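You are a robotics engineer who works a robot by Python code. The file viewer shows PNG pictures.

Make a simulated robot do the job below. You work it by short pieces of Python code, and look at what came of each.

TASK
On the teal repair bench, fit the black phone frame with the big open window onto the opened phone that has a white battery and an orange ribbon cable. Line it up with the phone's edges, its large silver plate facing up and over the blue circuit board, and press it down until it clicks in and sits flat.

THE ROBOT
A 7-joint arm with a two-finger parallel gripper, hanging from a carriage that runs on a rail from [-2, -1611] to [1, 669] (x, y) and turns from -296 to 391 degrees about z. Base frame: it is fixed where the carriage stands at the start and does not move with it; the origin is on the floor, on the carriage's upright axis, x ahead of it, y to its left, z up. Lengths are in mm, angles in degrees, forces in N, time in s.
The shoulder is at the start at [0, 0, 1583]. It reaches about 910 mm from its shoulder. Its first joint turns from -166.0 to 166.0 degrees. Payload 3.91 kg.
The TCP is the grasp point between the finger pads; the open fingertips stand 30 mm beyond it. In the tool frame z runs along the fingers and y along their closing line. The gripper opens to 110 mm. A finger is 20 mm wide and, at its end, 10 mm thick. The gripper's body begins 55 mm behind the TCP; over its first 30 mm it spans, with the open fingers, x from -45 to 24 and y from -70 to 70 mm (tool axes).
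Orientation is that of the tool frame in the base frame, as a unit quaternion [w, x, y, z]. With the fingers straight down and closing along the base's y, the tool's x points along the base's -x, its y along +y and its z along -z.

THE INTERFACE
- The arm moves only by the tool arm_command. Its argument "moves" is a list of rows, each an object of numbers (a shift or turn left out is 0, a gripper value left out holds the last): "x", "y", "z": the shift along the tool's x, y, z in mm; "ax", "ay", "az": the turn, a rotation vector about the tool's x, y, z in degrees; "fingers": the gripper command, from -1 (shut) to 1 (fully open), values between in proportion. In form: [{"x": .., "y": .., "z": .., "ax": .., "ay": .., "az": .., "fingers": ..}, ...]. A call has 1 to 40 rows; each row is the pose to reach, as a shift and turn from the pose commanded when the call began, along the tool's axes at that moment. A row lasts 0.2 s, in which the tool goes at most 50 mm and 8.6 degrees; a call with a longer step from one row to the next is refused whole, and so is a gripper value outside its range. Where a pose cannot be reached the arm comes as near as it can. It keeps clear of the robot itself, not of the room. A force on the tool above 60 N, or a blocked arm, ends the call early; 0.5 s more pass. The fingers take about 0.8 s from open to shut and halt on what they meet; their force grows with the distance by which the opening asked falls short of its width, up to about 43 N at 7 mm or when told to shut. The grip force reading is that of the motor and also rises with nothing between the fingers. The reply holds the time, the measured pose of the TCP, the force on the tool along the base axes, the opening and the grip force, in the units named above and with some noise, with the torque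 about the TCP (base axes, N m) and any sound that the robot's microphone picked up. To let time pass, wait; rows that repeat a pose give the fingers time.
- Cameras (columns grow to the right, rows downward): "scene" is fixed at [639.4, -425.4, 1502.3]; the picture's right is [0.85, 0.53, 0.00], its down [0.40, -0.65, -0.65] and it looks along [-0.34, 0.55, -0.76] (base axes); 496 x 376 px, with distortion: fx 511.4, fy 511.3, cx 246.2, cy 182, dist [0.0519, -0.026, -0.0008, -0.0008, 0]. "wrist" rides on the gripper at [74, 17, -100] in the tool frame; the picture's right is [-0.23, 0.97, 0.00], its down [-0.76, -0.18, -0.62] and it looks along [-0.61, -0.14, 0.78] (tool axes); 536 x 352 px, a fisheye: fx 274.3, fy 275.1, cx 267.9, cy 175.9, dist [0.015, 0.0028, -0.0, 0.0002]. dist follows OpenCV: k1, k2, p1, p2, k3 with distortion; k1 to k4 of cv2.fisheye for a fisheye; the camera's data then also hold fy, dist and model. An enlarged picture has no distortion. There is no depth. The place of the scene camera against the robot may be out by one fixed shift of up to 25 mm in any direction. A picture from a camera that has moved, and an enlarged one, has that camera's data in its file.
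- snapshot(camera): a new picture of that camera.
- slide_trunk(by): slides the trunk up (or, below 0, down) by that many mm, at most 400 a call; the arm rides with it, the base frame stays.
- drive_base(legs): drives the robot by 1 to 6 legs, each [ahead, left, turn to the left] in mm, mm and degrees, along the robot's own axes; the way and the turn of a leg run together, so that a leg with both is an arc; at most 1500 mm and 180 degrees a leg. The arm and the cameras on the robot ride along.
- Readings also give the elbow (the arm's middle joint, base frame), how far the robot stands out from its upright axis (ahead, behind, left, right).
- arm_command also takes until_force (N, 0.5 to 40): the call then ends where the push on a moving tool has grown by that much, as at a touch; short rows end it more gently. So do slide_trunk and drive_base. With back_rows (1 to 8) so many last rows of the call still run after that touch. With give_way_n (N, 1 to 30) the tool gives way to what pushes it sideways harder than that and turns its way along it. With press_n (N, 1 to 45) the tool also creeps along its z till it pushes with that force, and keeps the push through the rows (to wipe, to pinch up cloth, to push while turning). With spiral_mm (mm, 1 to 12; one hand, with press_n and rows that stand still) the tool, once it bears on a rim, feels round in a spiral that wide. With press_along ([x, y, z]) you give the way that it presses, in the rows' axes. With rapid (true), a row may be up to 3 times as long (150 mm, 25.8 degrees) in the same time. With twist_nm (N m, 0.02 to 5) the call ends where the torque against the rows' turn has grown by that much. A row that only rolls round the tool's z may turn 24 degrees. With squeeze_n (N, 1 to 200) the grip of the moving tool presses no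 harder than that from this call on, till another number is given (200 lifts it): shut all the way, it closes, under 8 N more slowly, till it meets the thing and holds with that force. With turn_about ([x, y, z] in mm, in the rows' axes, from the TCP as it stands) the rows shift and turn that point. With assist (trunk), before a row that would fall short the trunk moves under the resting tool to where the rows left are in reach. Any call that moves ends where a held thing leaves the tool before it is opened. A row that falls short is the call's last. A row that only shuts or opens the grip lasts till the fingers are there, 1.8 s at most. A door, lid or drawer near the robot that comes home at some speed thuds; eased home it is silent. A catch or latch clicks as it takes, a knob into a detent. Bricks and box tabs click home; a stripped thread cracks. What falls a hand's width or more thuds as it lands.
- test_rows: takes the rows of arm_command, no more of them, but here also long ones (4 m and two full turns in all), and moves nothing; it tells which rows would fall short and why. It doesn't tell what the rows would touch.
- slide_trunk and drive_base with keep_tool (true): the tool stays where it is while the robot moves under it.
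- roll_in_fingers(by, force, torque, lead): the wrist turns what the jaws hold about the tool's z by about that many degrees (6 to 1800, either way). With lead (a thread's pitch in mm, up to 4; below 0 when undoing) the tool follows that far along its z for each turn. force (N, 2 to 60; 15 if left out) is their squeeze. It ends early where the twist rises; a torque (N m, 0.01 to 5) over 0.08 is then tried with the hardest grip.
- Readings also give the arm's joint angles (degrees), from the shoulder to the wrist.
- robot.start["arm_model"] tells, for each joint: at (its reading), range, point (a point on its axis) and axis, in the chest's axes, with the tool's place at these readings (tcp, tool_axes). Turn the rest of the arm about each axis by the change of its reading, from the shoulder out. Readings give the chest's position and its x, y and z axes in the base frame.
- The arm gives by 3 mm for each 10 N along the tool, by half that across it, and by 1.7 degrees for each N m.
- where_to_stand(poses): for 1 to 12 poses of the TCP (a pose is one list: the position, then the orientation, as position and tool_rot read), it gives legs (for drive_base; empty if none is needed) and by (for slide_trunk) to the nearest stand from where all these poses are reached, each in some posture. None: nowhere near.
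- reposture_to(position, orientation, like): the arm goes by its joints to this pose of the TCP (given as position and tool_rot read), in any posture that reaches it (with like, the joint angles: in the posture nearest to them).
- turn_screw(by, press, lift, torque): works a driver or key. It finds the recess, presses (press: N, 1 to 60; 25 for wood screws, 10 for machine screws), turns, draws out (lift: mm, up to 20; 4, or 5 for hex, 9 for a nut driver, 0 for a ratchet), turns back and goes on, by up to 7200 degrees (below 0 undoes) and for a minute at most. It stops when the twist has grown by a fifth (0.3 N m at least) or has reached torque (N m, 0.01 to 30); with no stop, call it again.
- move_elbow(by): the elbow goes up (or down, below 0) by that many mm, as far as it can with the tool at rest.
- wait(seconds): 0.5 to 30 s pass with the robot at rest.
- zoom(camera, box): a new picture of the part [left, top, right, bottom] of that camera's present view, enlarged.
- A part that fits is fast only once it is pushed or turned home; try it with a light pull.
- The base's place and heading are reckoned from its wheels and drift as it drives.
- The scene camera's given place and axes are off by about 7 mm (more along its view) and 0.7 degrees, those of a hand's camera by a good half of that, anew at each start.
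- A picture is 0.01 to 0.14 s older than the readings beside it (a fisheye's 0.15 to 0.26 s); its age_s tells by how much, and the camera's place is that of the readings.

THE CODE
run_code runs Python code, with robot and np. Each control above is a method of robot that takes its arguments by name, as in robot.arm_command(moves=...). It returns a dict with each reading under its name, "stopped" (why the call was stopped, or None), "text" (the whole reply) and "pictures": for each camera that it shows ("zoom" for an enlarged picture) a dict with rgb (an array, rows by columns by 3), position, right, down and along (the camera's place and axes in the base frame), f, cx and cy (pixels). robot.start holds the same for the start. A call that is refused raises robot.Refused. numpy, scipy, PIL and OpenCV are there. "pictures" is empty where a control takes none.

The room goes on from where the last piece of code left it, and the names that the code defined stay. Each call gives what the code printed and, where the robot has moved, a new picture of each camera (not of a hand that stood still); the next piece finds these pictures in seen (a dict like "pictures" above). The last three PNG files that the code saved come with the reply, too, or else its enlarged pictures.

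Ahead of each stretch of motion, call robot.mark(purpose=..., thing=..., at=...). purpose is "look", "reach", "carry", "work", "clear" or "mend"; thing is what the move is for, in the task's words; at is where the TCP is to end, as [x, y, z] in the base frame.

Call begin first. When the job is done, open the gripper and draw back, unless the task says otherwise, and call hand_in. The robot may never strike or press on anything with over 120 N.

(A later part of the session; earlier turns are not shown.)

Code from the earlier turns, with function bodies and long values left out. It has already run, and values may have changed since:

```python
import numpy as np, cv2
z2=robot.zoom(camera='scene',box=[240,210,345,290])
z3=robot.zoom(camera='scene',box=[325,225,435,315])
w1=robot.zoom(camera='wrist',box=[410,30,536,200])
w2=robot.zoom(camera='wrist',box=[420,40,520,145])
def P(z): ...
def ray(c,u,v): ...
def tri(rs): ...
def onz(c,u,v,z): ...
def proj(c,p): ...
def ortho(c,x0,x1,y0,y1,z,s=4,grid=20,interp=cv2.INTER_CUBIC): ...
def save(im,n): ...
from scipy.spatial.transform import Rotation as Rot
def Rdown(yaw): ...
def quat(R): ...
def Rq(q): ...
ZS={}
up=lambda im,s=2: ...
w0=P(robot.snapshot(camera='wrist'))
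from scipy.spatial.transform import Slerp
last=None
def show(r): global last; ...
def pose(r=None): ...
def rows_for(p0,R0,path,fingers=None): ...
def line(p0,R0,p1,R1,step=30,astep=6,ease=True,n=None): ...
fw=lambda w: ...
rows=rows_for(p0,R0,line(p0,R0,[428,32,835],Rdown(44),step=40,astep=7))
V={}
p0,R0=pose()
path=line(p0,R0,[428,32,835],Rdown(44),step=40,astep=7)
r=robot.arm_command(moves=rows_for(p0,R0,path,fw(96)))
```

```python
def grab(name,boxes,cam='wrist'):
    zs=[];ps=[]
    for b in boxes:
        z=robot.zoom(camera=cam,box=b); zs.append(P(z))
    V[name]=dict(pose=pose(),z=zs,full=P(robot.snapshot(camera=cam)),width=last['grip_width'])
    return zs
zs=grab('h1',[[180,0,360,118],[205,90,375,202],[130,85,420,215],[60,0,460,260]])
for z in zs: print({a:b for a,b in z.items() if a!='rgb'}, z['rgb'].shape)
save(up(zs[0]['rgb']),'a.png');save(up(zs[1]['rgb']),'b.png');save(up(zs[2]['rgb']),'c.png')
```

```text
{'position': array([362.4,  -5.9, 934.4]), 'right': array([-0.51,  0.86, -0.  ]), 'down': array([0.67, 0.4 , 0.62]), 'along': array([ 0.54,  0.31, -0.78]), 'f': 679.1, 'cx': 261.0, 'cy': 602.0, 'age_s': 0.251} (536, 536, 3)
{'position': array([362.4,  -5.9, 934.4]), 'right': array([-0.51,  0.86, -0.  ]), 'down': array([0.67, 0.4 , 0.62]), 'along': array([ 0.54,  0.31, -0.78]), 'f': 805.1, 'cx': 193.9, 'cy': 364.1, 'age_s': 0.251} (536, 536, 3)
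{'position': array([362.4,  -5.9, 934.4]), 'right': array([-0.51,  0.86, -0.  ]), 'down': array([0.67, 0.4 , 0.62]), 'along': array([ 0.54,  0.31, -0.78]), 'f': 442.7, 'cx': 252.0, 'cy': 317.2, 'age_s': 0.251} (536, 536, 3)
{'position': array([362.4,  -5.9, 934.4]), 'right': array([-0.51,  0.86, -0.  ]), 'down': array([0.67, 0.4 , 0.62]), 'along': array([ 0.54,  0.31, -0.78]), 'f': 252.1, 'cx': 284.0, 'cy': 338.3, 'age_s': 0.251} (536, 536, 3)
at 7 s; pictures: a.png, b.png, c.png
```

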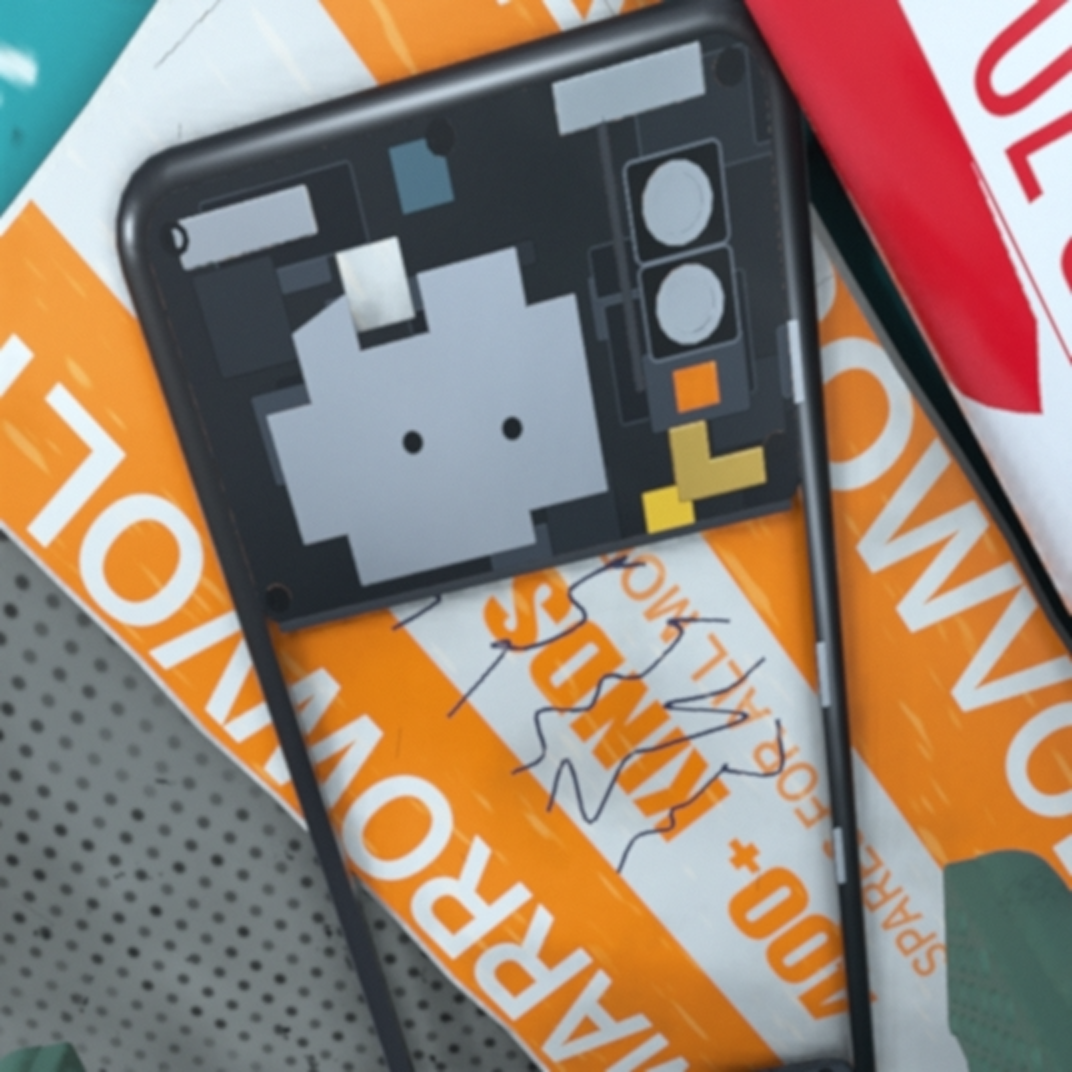

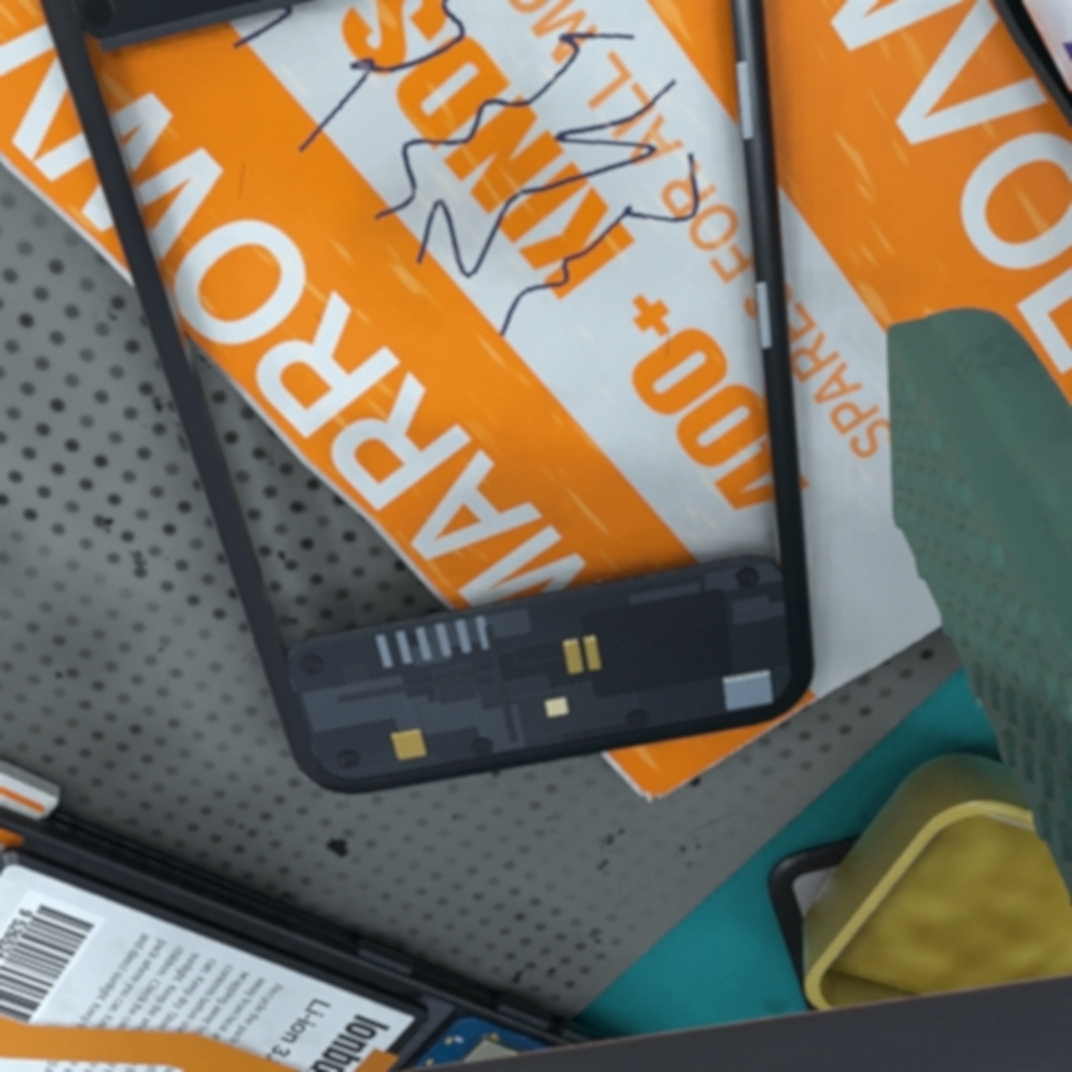

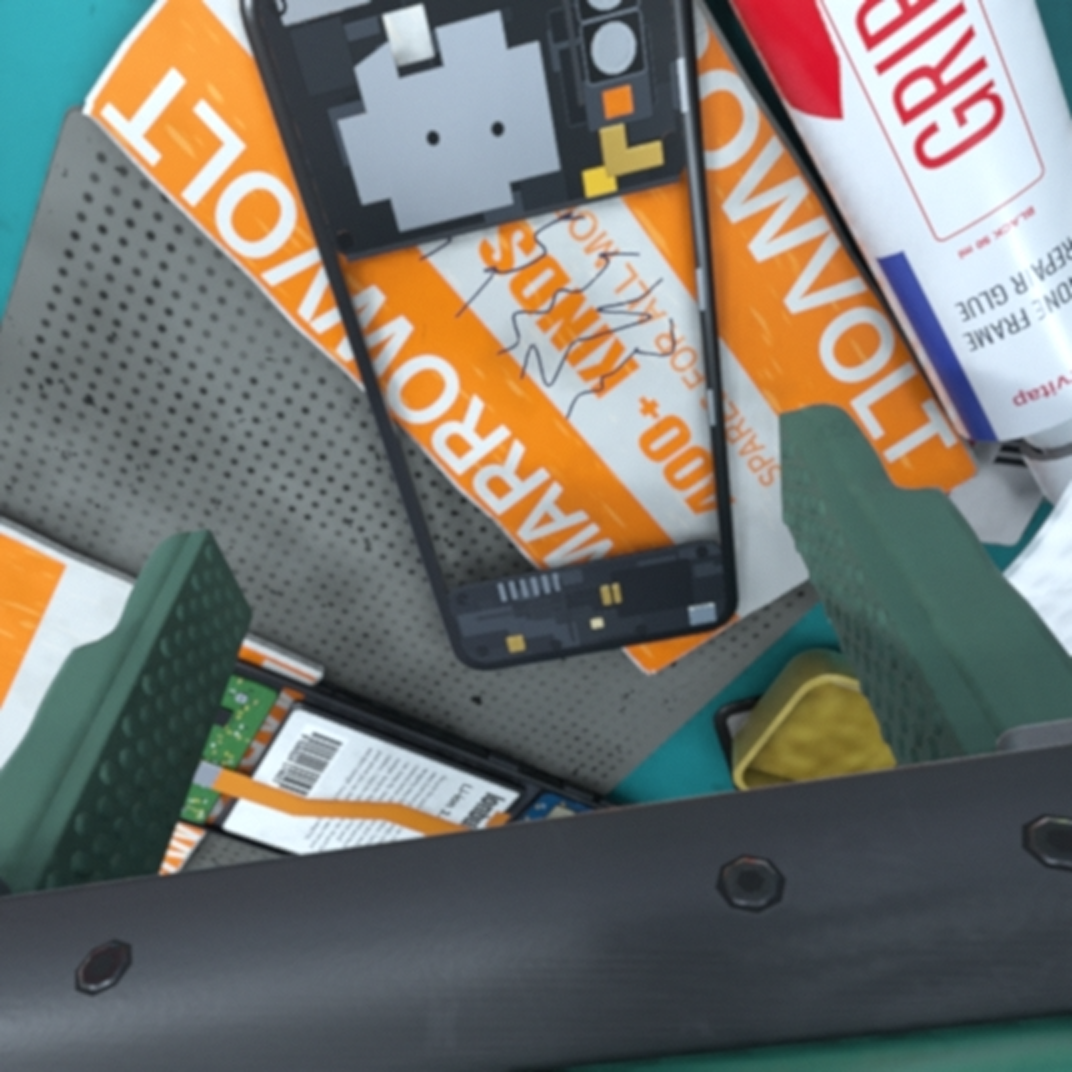

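```python
np.set_printoptions(precision=3,suppress=True,linewidth=160)
def patch(c,p,half,s=5):
    xs=np.arange(-half,half+1e-6,1/s)
    X,Y=np.meshgrid(p[0]+xs,p[1]-xs)
    uv=proj(c,np.c_[X.ravel(),Y.ravel(),np.full(X.size,p[2])]).astype(np.float32)
    return cv2.remap(np.ascontiguousarray(c['rgb']),uv[:,0].reshape(X.shape),uv[:,1].reshape(X.shape),cv2.INTER_CUBIC)
h=V['h1']['z']
man={ # name: {view: (cam, uv)}
'dotA':[('h1',h[0],(413/2,441/2)),('pre',V['pre']['z'][0],(240.5,302)),('s',ZS['f1'],(354/1.6,383/1.6)),('w0',P(w2),(136,288))],
'dotB':[('h1',h[0],(512/2,428/2)),('pre',V['pre']['z'][0],(278,286)),('s',ZS['f1'],(344/1.6,315/1.6)),('w0',P(w2),(157,274))],
'orange':[('h1',h[0],(696/2,387/2)),('pre',V['pre']['z'][0],(347,230)),('s',ZS['f1'],(315/1.6,197/1.6)),('w0',P(w2),(202,232))],
'yel':[('h1',h[1],(408/2,744/2)),('pre',V['pre']['z'][0],(335,457)),('s',ZS['f2'],(1381/1.6-496,383/1.6)),('w0',P(w2),(229,428))],
'cream':[('h1',h[1],(556/2,707/2)),('pre',V['pre']['z'][0],(392,422)),('s',ZS['f2'],(1324/1.6-496,267/1.6)),('w0',P(w2),(270,396))],
}
for k,o in man.items():
    print(k,tri([ray(c,*uv) for v,c,uv in o if v!='s']),tri([ray(c,*uv) for v,c,uv in o if v in('s','h1')]))
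save(np.hstack([ortho(h[0],350,550,-40,150,720,s=4),ortho(h[1],350,550,-40,150,720,s=4)]),'a.png')
save(np.hstack([ortho(V['pre']['z'][0],350,550,-40,150,720,s=4),ortho(P(w2),350,550,-40,150,720,s=4)]),'b.png')
```

```text
dotA (array([395.231,  -3.26 , 753.206]), [np.float64(0.793694757573893), np.float64(2.710958417071008), np.float64(1.9861921951732762)]) (array([408.821,   3.55 , 710.313]), [np.float64(8.458353633983567), np.float64(8.458353633983508)])
dotB (array([389.186,   5.08 , 754.86 ]), [np.float64(2.3740118172851257), np.float64(3.336070666345412), np.float64(1.5664697070572025)]) (array([400.435,  15.422, 706.104]), [np.float64(8.355978266268371), np.float64(8.355978266268428)])
orange (array([374.28 ,  21.906, 752.236]), [np.float64(1.501894226869508), np.float64(2.151027094875704), np.float64(1.2374252790171787)]) (array([382.752,  37.434, 695.794]), [np.float64(8.322096528107398), np.float64(8.322096528107382)])
yel (array([488.65 ,  69.754, 754.126]), [np.float64(1.6086558921491318), np.float64(2.4771272239990223), np.float64(1.3355707831891088)]) (array([510.588,  83.9  , 719.146]), [np.float64(1.5194654920373185), np.float64(1.5194654920372221)])
cream (array([472.221,  84.214, 754.084]), [np.float64(1.7338486539232114), np.float64(2.5580795400341256), np.float64(1.1500497836974333)]) (array([493.364, 102.475, 714.381]), [np.float64(2.4594346564008385), np.float64(2.4594346564008864)])
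at 7 s; pictures: a.png, b.png
```

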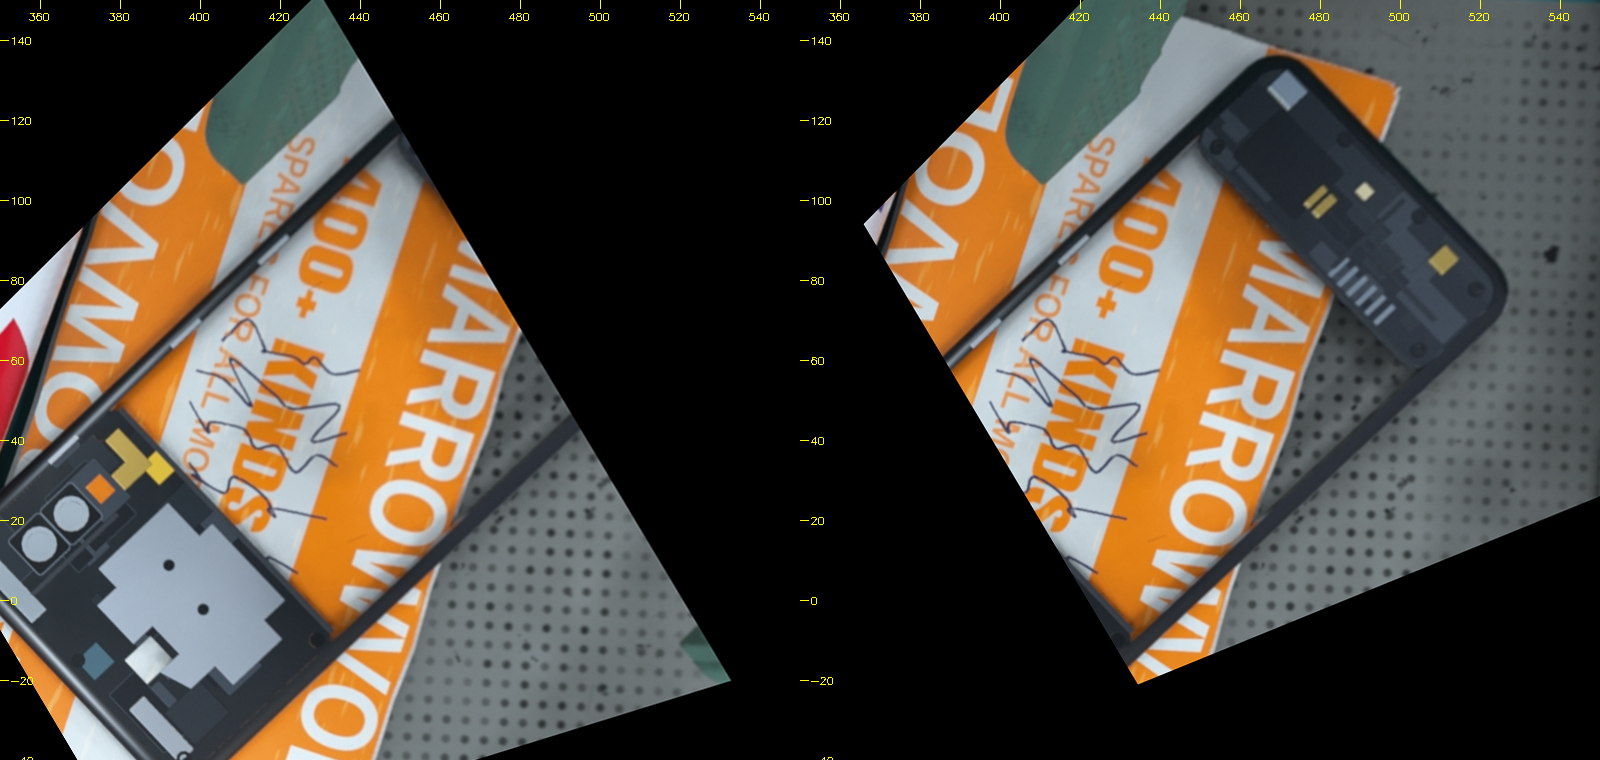

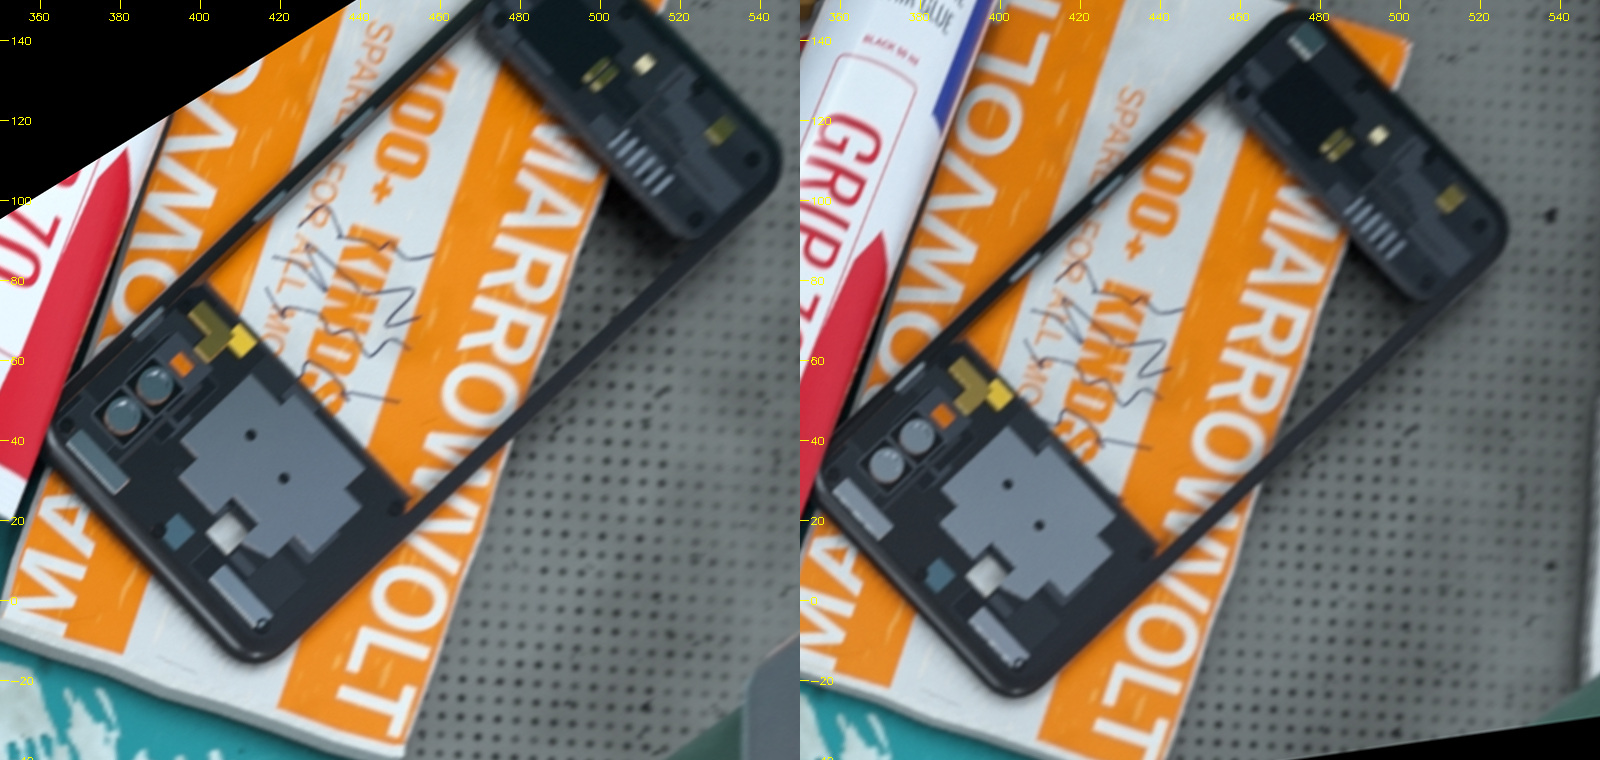

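```python
from scipy.optimize import least_squares
def inside(c,p,m=8):
    uv=proj(c,p); H,W=c['rgb'].shape[:2]
    return bool(np.all((uv[:,0]>m)&(uv[:,0]<W-m)&(uv[:,1]>m)&(uv[:,1]<H-m)))
def gray(im):
    im=im.astype(np.float32); return cv2.GaussianBlur(0.2*im[...,0]+0.4*im[...,1]+0.4*im[...,2],(0,0),1.5)
def match(cref,pref,c,pg,half=4,search=4,s=5):
    T=gray(patch(cref,pref,half,s)); I=gray(patch(c,pg,half+search,s))
    Rr=cv2.matchTemplate(I,T,cv2.TM_CCOEFF_NORMED)
    _,mx,_,(i,j)=cv2.minMaxLoc(Rr)
    if not(0<i<Rr.shape[1]-1 and 0<j<Rr.shape[0]-1): return None,0
    dx=0.5*(Rr[j,i-1]-Rr[j,i+1])/(Rr[j,i-1]-2*Rr[j,i]+Rr[j,i+1]); dy=0.5*(Rr[j-1,i]-Rr[j+1,i])/(Rr[j-1,i]-2*Rr[j,i]+Rr[j+1,i])
    q=np.array(pg)+np.array([(i+dx)/s-search,-((j+dy)/s-search),0])
    return proj(c,q)[0],mx
def corr(c,*ds):
    # ds: 6-vectors (shift mm, rotvec deg) in the camera's axes
    c=dict(c);R=np.array([c['right'],c['down'],c['along']]).T;p=np.array(c['position'],float)
    U,_,Vt=np.linalg.svd(R);R=U@Vt
    for d in ds:
        p=p+R@d[:3];R=R@Rot.from_rotvec(d[3:],degrees=True).as_matrix()
    c['position']=p;c['right'],c['down'],c['along']=R.T
    return c
CAL=dict(w=np.zeros(6),s=np.zeros(6),v={})
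def cc(view,c):
    if view=='s': return corr(c,CAL['s'])
    return corr(c,CAL['w'],CAL['v'].get(view,np.zeros(6)))
def BA(obs,extra=None,verbose=True,vs={}):
    names=list(obs);views=sorted({v for o in obs.values() for v,_,_ in o if v!='s'})
    X0=np.array([tri([ray(cc(v,c),*uv) for v,c,uv in obs[n]])[0] for n in names])
    by={}
    for i,n in enumerate(names):
        for v,c,uv in obs[n]: by.setdefault((v,id(c)),[v,c,[],[]]);by[(v,id(c))][2].append(i);by[(v,id(c))][3].append(uv)
    nv=len(views)
    def res(x):
        w=x[:6];s=x[6:12];dv=x[12:12+6*nv].reshape(-1,6);X=x[12+6*nv:].reshape(-1,3)
        out=[w[:3]/3,w[3:]/0.35,s[:3]/15,s[3:]/0.6]
        for v,d in zip(views,dv):
            a,b=vs.get(v,(0.3,0.08)); out+=[d[:3]/a,d[3:]/b]
        for v,c,idx,uv in by.values():
            c2=corr(c,s) if v=='s' else corr(c,w,dv[views.index(v)])
            out.append((proj(c2,X[idx])-np.array(uv)).ravel()/0.6)
        if extra: out.append(extra(w))
        return np.concatenate(out)
    x0=np.r_[CAL['w'],CAL['s'],np.concatenate([CAL['v'].get(v,np.zeros(6)) for v in views]),X0.ravel()]
    sol=least_squares(res,x0,loss='soft_l1',f_scale=2,max_nfev=60)
    x=sol.x;CAL['w']=x[:6];CAL['s']=x[6:12]
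    for i,v in enumerate(views): CAL['v'][v]=x[12+6*i:18+6*i]
    sd=np.sqrt(np.diag(np.linalg.inv(sol.jac.T@sol.jac)))
    if verbose:
        print('rms',np.sqrt(np.mean(sol.fun**2)),'w',x[:6],'sd',sd[:6],'\ns',x[6:12]);
        for v in views: print(v,CAL['v'][v])
        print('sd first point',sd[12+6*nv:15+6*nv])
    return dict(zip(names,x[12+6*nv:].reshape(-1,3)))
VS={'w0':(1.5,0.25)}
X=BA(man,vs=VS)
for k,v in X.items(): print(k,v)
# more features
cams={'h1':h[:3],'pre':V['pre']['z'],'w0':[P(w2),P(w1)],'s':[ZS['f1'],ZS['f2'],ZS['p1'],ZS['p2'],P(z2),P(z3)]}
obs=dict(man)
def addfeat(name,ref_view,cref,uv,z,cams,half=4,search=5,thr=0.8):
    p=onz(cc(ref_view,cref),*uv,z);o=[(ref_view,cref,uv)]
    cor=p+np.array([[1,1,0],[1,-1,0],[-1,1,0],[-1,-1,0]])*half
    if not inside(cc(ref_view,cref),cor,2): return
    for v,cs in cams.items():
        if v==ref_view: continue
        for c in cs:
            if inside(cc(v,c),cor,4):
                q,sc_=match(cc(ref_view,cref),p,cc(v,c),p,half,search)
                if sc_>thr: o.append((v,c,tuple(q)))
                break
    if len(o)>=3: obs[name]=o
for k in (0,1):
    g=gray(h[k]['rgb'])
    pts=cv2.goodFeaturesToTrack(g,60,0.03,25,blockSize=7).reshape(-1,2)
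    for i,uv in enumerate(pts): addfeat(f'h{k}_{i}','h1',h[k],tuple(map(float,uv)),X['dotA'][2]-2,cams,half=3)
print(len(obs))
def prune(obs,X,t=2.5):
    for n in list(obs):
        e=[np.linalg.norm(proj(cc(v,c),X[n])[0]-uv) for v,c,uv in obs[n]]
        if max(e)>t and n not in man: del obs[n]
X=BA(obs,vs=VS,verbose=False);prune(obs,X);print(len(obs));X=BA(obs,vs=VS)
def anno(view,c,X,s=2):
    im=up(c['rgb'],s)
    for n,p in X.items():
        u,v=(proj(cc(view,c),p)[0]+0.5)*s
        if abs(u)<5000 and abs(v)<5000:
            cv2.circle(im,(int(u),int(v)),3,(0,255,0),-1);cv2.putText(im,'%.1f'%p[2],(int(u)+4,int(v)),0,0.5,(0,0,0),3);cv2.putText(im,'%.1f'%p[2],(int(u)+4,int(v)),0,0.5,(0,255,0),1)
    return im
save(anno('h1',h[0],X),'a.png');save(anno('h1',h[1],X),'b.png')
```

```text
rms 1.4309210302035742 w [-1.536 -2.1   -0.799 -0.172  0.078 -0.378] sd [2.301 2.739 2.835 0.307 0.217 0.252] 
s [-16.038 -17.129  -7.054   0.328  -0.441   0.555]
h1 [-0.041  0.018 -0.011 -0.006 -0.022  0.022]
pre [ 0.031 -0.103 -0.005  0.017  0.016 -0.039]
w0 [-0.123  1.867  0.209 -0.197  0.097 -0.015]
sd first point [2.933 1.996 3.485]
dotA [394.162  -5.015 752.543]
dotB [387.393   3.717 753.553]
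orange [372.689  20.399 751.458]
yel [486.234  68.489 754.359]
cream [470.12   83.179 753.587]
105
99
rms 0.6601735361265254 w [-1.366 -2.892 -1.547 -0.567  0.048 -0.267] sd [2.065 2.693 2.838 0.21  0.2   0.236] 
s [-9.066 -6.489 -8.994  1.003 -0.896  0.372]
h1 [-0.048  0.031 -0.033  0.006 -0.084  0.172]
pre [ 0.043 -0.113  0.04  -0.024  0.074 -0.186]
w0 [-0.205  1.538 -0.579 -0.052  0.094 -0.087]
sd first point [2.81  1.914 3.467]
at 7 s; pictures: a.png, b.png
```

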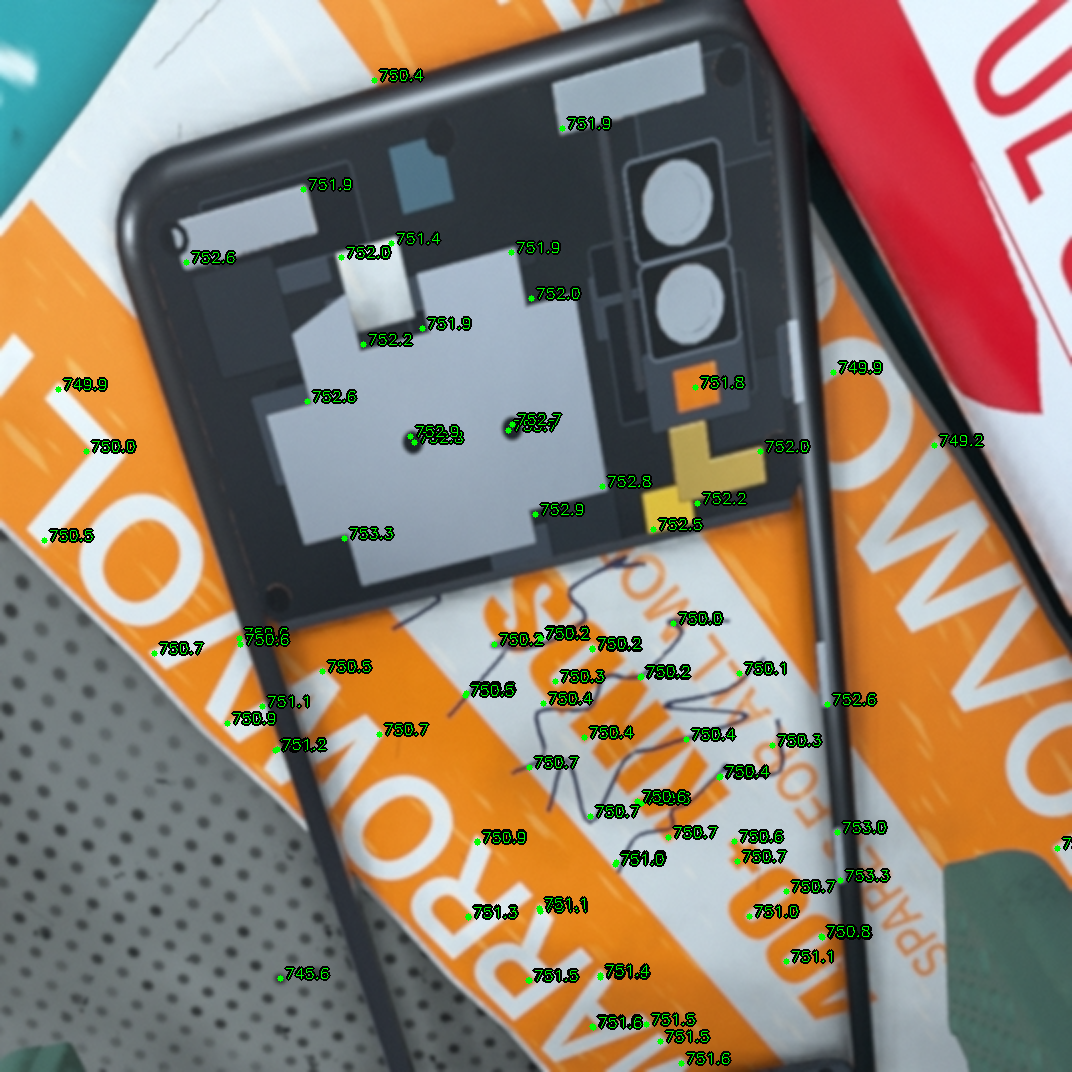

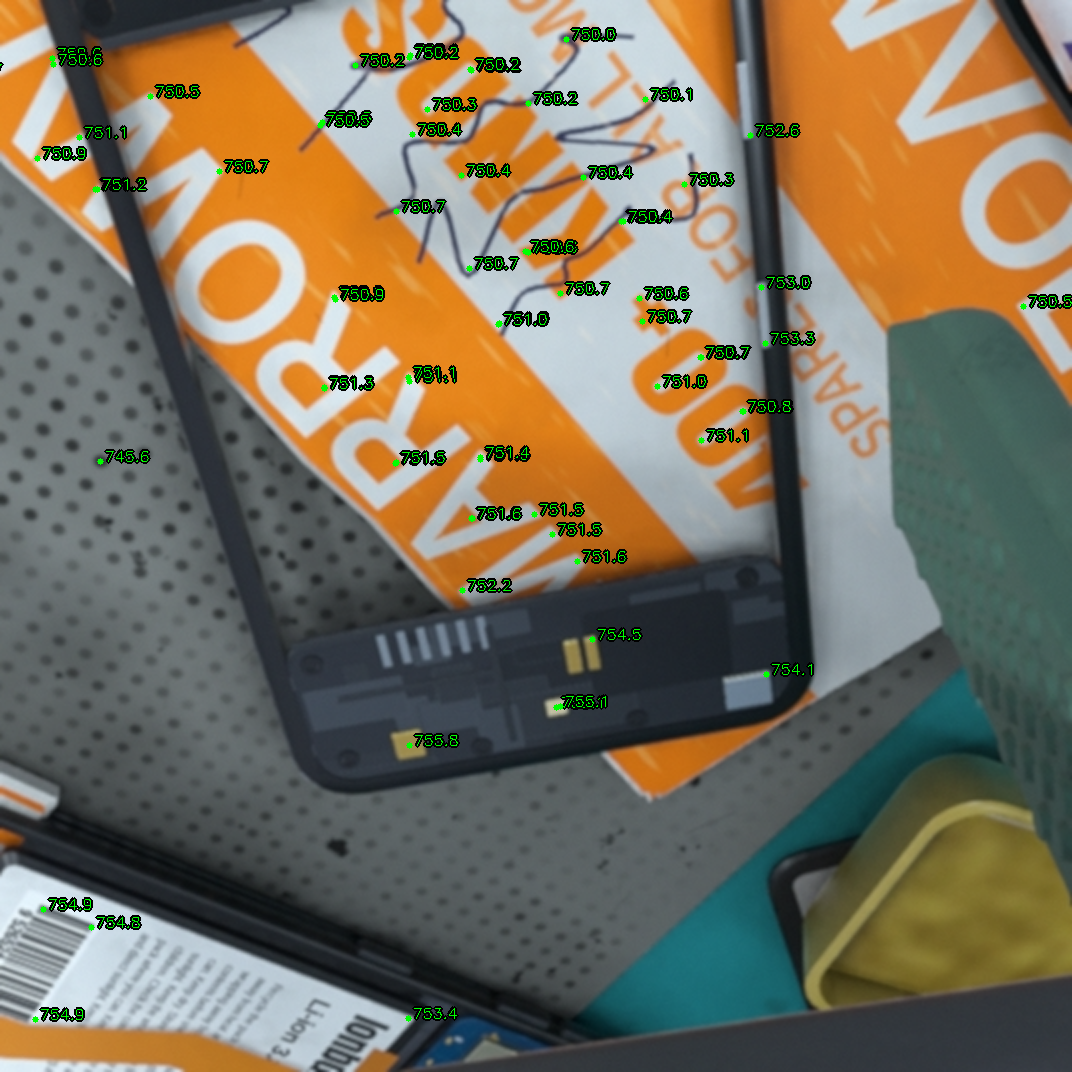

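```python
fl=P(robot.zoom(camera='wrist',box=[140,135,210,200]));fr=P(robot.zoom(camera='wrist',box=[330,95,400,160]))
def tool_anno(view,c,pose_,w,s=2):
    im=up(c['rgb'],s);p,R=pose_
    for sg in (1,-1):
        pts=np.array([[10,sg*w/2,0],[10,sg*w/2,30],[-10,sg*w/2,30],[-10,sg*w/2,0],[-10,sg*w/2,30],[-10,sg*(w/2+10),30],[10,sg*(w/2+10),30],[10,sg*(w/2+10),0],[10,sg*(w/2+10),30],[10,sg*w/2,30]])
        for c2,col in ((c,(255,0,0)),(cc(view,c),(0,255,0))):
            uv=(proj(c2,p+pts@R.T)+0.5)*s
            cv2.polylines(im,[np.round(uv).astype(np.int32)],False,col,1)
    return im
save(tool_anno('h1',fl,pose(),96.3),'a.png');save(tool_anno('h1',fr,pose(),96.3),'b.png')
zz=P(robot.zoom(camera='scene',box=[275,205,360,275]))
save(tool_anno('s',zz,pose(),96.3),'c.png')
V['h1'].update(fl=fl,fr=fr,sz=zz)
p,R=pose();print(R.T@(fl['position']-p),R.T@fl['along'],R.T@fl['right'])
```

```text
[ 73.459  16.47  -99.752] [-0.607 -0.143  0.782] [-0.228  0.974  0.001]
at 7 s; pictures: a.png, b.png, c.png
```

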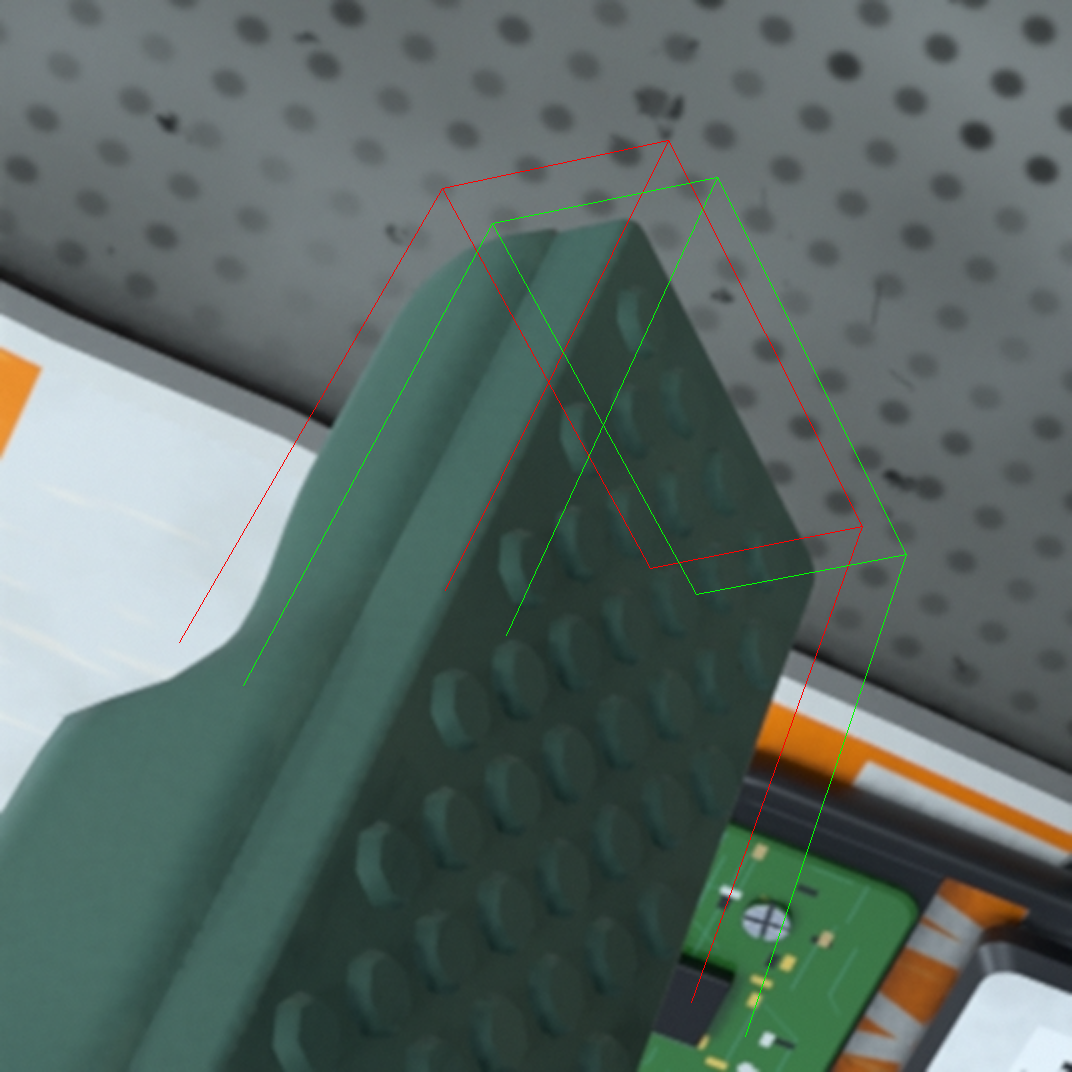

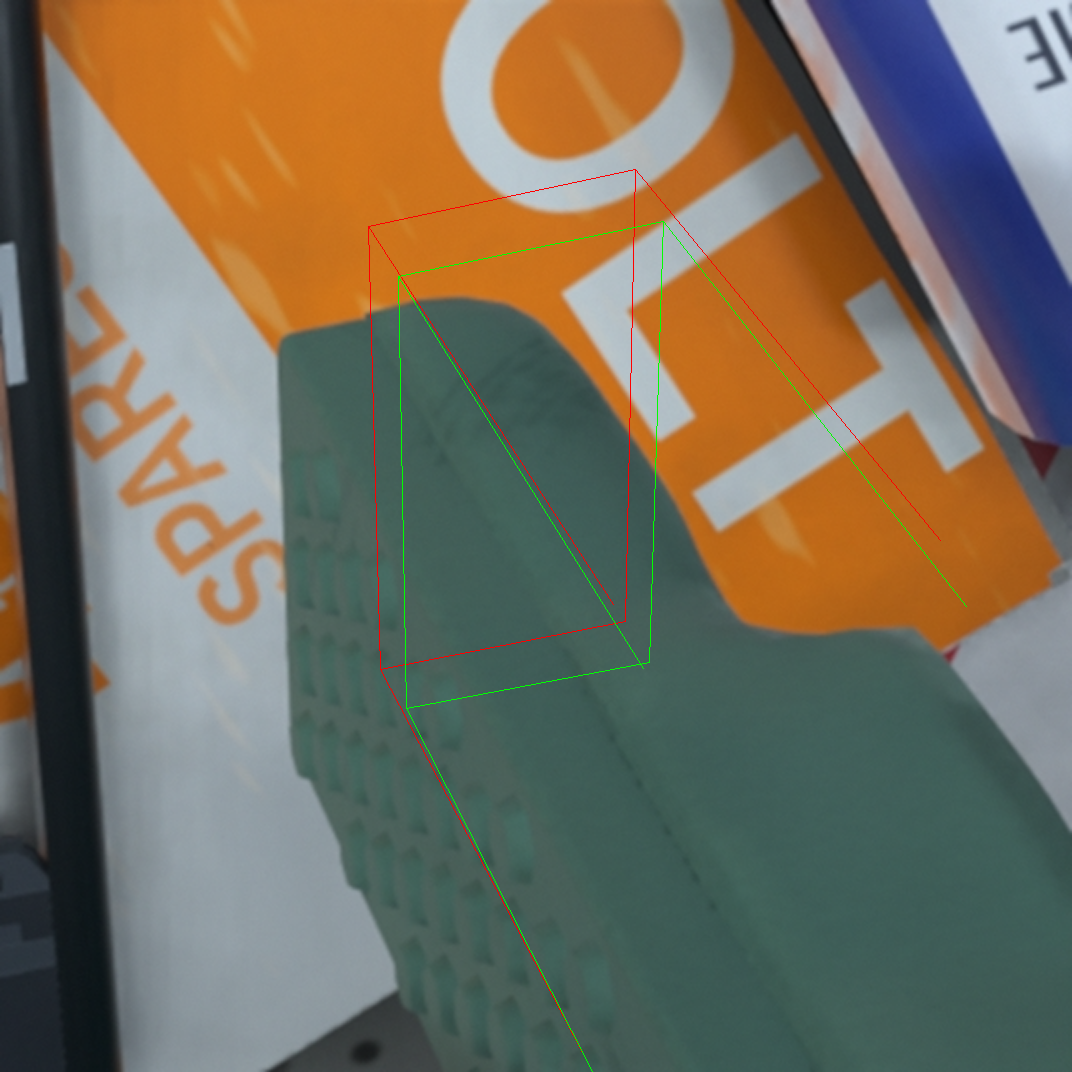

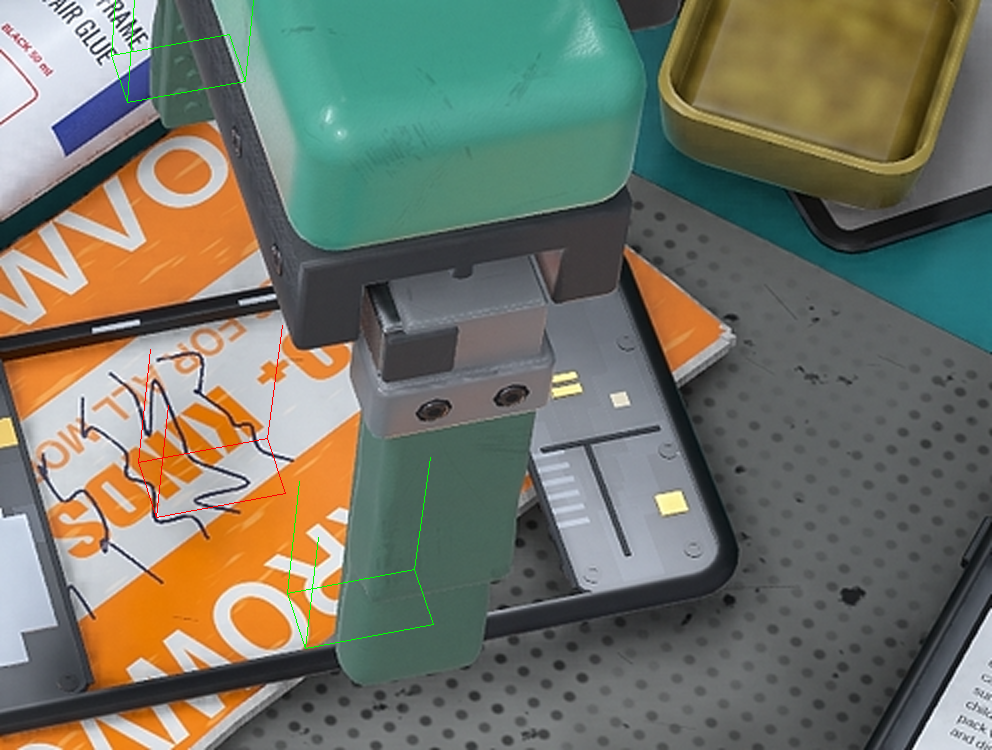

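```python
# fixed points: (view, cam, 3D point, uv, sigma_px, use view error?)
def toolcam(c):
    # camera expressed in tool frame with nominal mount
    c=dict(c);c['position']=MOUNT_P.copy();c['right'],c['down'],c['along']=MOUNT_R.T;return c
ms=[]
for i in range(12):
    r=robot.snapshot(camera='wrist'); c=P(r)
    if 'position' in r: p,R=pose(r)
    else: p,R=pose()
    ms.append(np.r_[R.T@(c['position']-p),Rot.from_matrix(R.T@np.array([c['right'],c['down'],c['along']]).T).as_rotvec(),c['position']])
ms=np.array(ms);print(r.keys(),ms.mean(0),ms.std(0))
for c,(p,R) in ((robot.start['pictures']['wrist'],pose(robot.start)),(V['pre']['full'],V['pre']['pose'])):
    print(R.T@(c['position']-p),Rot.from_matrix(R.T@np.array([c['right'],c['down'],c['along']]).T).as_rotvec())
```

```text
dict_keys(['stopped', 'text', 'taken', 'pictures']) [ 73.459  16.47  -99.752  -0.477  -0.604   1.724 362.4    -5.9   934.4  ] [0. 0. 0. 0. 0. 0. 0. 0. 0.]
[  74.    16.6 -100.8] [-0.48  -0.602  1.722]
[  73.736   17.953 -100.6  ] [-0.48  -0.602  1.723]
at 7 s; pictures: none, as the robot has not moved
```

```python
MOUNT_P=np.array([73.8,17.0,-100.3]);MOUNT_R=Rot.from_rotvec([-0.479,-0.6025,1.723]).as_matrix()
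def tcp_of(c):
    R=np.array([c['right'],c['down'],c['along']]).T;U,_,Vt=np.linalg.svd(R);R=U@Vt@MOUNT_R.T
    return np.array(c['position'])-R@MOUNT_P,R
FIX=[(toolcam(fl),[9.6,-48.15,30],(635/2,217/2)),(toolcam(fl),[-9.6,-48.15,30],(818/2,572/2)),(toolcam(fr),[9.6,48.15,30],(277/2,338/2)),(toolcam(fr),[-9.6,48.15,30],(293/2,775/2))]
pt,Rt=tcp_of(fl)
SFIX=[(zz,pt+Rt@[9.6,48.15,30],(163/2,130/2)),(zz,pt+Rt@[0,-56.8,29.2],(412/2,680/2))]
def BA(obs,verbose=True,vs={},flat=[]):
    names=list(obs);views=sorted({v for o in obs.values() for v,_,_ in o if v!='s'})
    X0=np.array([tri([ray(cc(v,c),*uv) for v,c,uv in obs[n]])[0] for n in names])
    by={}
    for i,n in enumerate(names):
        for v,c,uv in obs[n]: by.setdefault((v,id(c)),[v,c,[],[]]);by[(v,id(c))][2].append(i);by[(v,id(c))][3].append(uv)
    nv=len(views);fi=[[names.index(n) for n in g if n in names] for g in flat]
    def res(x):
        w=x[:6];s=x[6:12];dv=x[12:12+6*nv].reshape(-1,6);X=x[12+6*nv:].reshape(-1,3)
        out=[w[:3]/3,w[3:]/0.35,s[:3]/15,s[3:]/0.6]
        for v,d in zip(views,dv):
            a,b=vs.get(v,(0.4,0.1)); out+=[d[:3]/a,d[3:]/b]
        for v,c,idx,uv in by.values():
            c2=corr(c,s) if v=='s' else corr(c,w,dv[views.index(v)])
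            out.append((proj(c2,X[idx])-np.array(uv)).ravel()/0.8)
        for c,p,uv in FIX: out.append((proj(corr(c,w),p)[0]-uv)/4)
        for c,p,uv in SFIX: out.append((proj(corr(c,s),p)[0]-uv)/4)
        for g in fi: out.append((X[g,2]-X[g,2].mean())/0.3)
        return np.concatenate(out)
    x0=np.r_[CAL['w'],CAL['s'],np.concatenate([CAL['v'].get(v,np.zeros(6)) for v in views]),X0.ravel()]
    sol=least_squares(res,x0,loss='soft_l1',f_scale=2,max_nfev=40)
    x=sol.x;CAL['w']=x[:6];CAL['s']=x[6:12]
    for i,v in enumerate(views): CAL['v'][v]=x[12+6*i:18+6*i]
    sd=np.sqrt(np.diag(np.linalg.inv(sol.jac.T@sol.jac)))
    if verbose:
        print('rms',np.sqrt(np.mean(sol.fun**2)),'w',x[:6],'sd',sd[:6],'\ns',x[6:12]);
        for v in views: print(v,CAL['v'][v])
        print('sd first point',sd[12+6*nv:15+6*nv])
        print('fix',[proj(corr(c,x[:6]),p)[0]-uv for c,p,uv in FIX],[proj(corr(c,x[6:12]),p)[0]-uv for c,p,uv in SFIX])
    return dict(zip(names,x[12+6*nv:].reshape(-1,3)))
# packet points
names=list(X);A=np.array([X[n] for n in names])
m=(A[:,2]<751.65)&(A[:,2]>749)
co=np.linalg.lstsq(np.c_[A[m,:2],np.ones(m.sum())],A[m,2],rcond=None)[0]
e=A[:,2]-np.c_[A[:,:2],np.ones(len(A))]@co
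PK=[n for n,q in zip(names,e) if abs(q+0.1)<0.3];print(len(PK),co)
X=BA(obs,vs=VS,flat=[PK])
print('packet z',np.mean([X[n][2] for n in PK]));
for k in man: print(k,X[k])
def ortho2(c,cen,ang,L,W,z,s=6,grid=10):
    # u along direction ang, v to its left (up in the picture)
    a=np.radians(ang);eu=np.array([np.cos(a),np.sin(a)]);ev=np.array([-np.sin(a),np.cos(a)])
    U,Vv=np.meshgrid(np.arange(-L,L+1e-6,1/s),np.arange(W,-W-1e-6,-1/s))
    xy=np.array(cen[:2])+U.ravel()[:,None]*eu+Vv.ravel()[:,None]*ev
    cs=c if isinstance(c,list) else [c]
    im=np.zeros(U.shape+(3,),np.uint8)
    for c in cs[::-1]:
        uv=proj(c,np.c_[xy,np.full(len(xy),z)]).astype(np.float32)
        i2=cv2.remap(np.ascontiguousarray(c['rgb']),uv[:,0].reshape(U.shape),uv[:,1].reshape(U.shape),cv2.INTER_CUBIC)
        H_,W_=c['rgb'].shape[:2];mk=((uv[:,0]>1)&(uv[:,0]<W_-2)&(uv[:,1]>1)&(uv[:,1]<H_-2)).reshape(U.shape)
        im[mk]=i2[mk]
    if grid:
        for u in range(-int(L//grid)*grid,int(L)+1,grid):
            x=int(round((u+L)*s));cv2.line(im,(x,0),(x,8),(255,255,0),1);cv2.putText(im,str(u),(x-10,20),0,0.4,(255,255,0),1)
        for v in range(-int(W//grid)*grid,int(W)+1,grid):
            y=int(round((W-v)*s));cv2.line(im,(0,y),(8,y),(255,255,0),1);cv2.putText(im,str(v),(10,y+4),0,0.4,(255,255,0),1)
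    return im
zf=X['dotA'][2]
save(ortho2([cc('h1',c) for c in h[:3]],[427,39],43,100,70,zf),'a.png')
save(ortho2([cc('s',c) for c in (ZS['f1'],ZS['f2'],P(z2))],[427,39],43,100,70,zf),'b.png')
save(ortho2([cc('s',c) for c in (ZS['p1'],ZS['p2'],P(z3))],[572,80],90,100,70,zf),'c.png')
```

```text
55 [  0.019   0.003 742.556]
rms 0.546840743421092 w [ 1.959 -2.908 -3.301  0.026  0.031 -0.528] sd [0.391 0.51  0.516 0.17  0.123 0.134] 
s [-2.547 -8.675 -0.214  1.078 -1.521  0.669]
h1 [ 0.051 -0.642 -0.202  0.065  0.02   0.29 ]
pre [ 0.246  0.091 -0.198  0.006  0.032 -0.171]
w0 [ 0.523  1.846  0.048 -0.101 -0.012 -0.128]
sd first point [0.577 0.537 0.855]
fix [array([1.995, 1.349]), array([0.516, 2.856]), array([-2.1  ,  5.058]), array([ -2.994, -10.78 ])] [array([-3.683, -0.969]), array([ -8.18 , -10.393])]
packet z 752.8097796764301
dotA [388.996  -3.797 755.332]
dotB [382.206   4.924 756.236]
orange [367.62   21.252 754.546]
yel [479.852  68.844 756.984]
cream [463.779  83.239 756.445]
at 7 s; pictures: a.png, b.png, c.png
```

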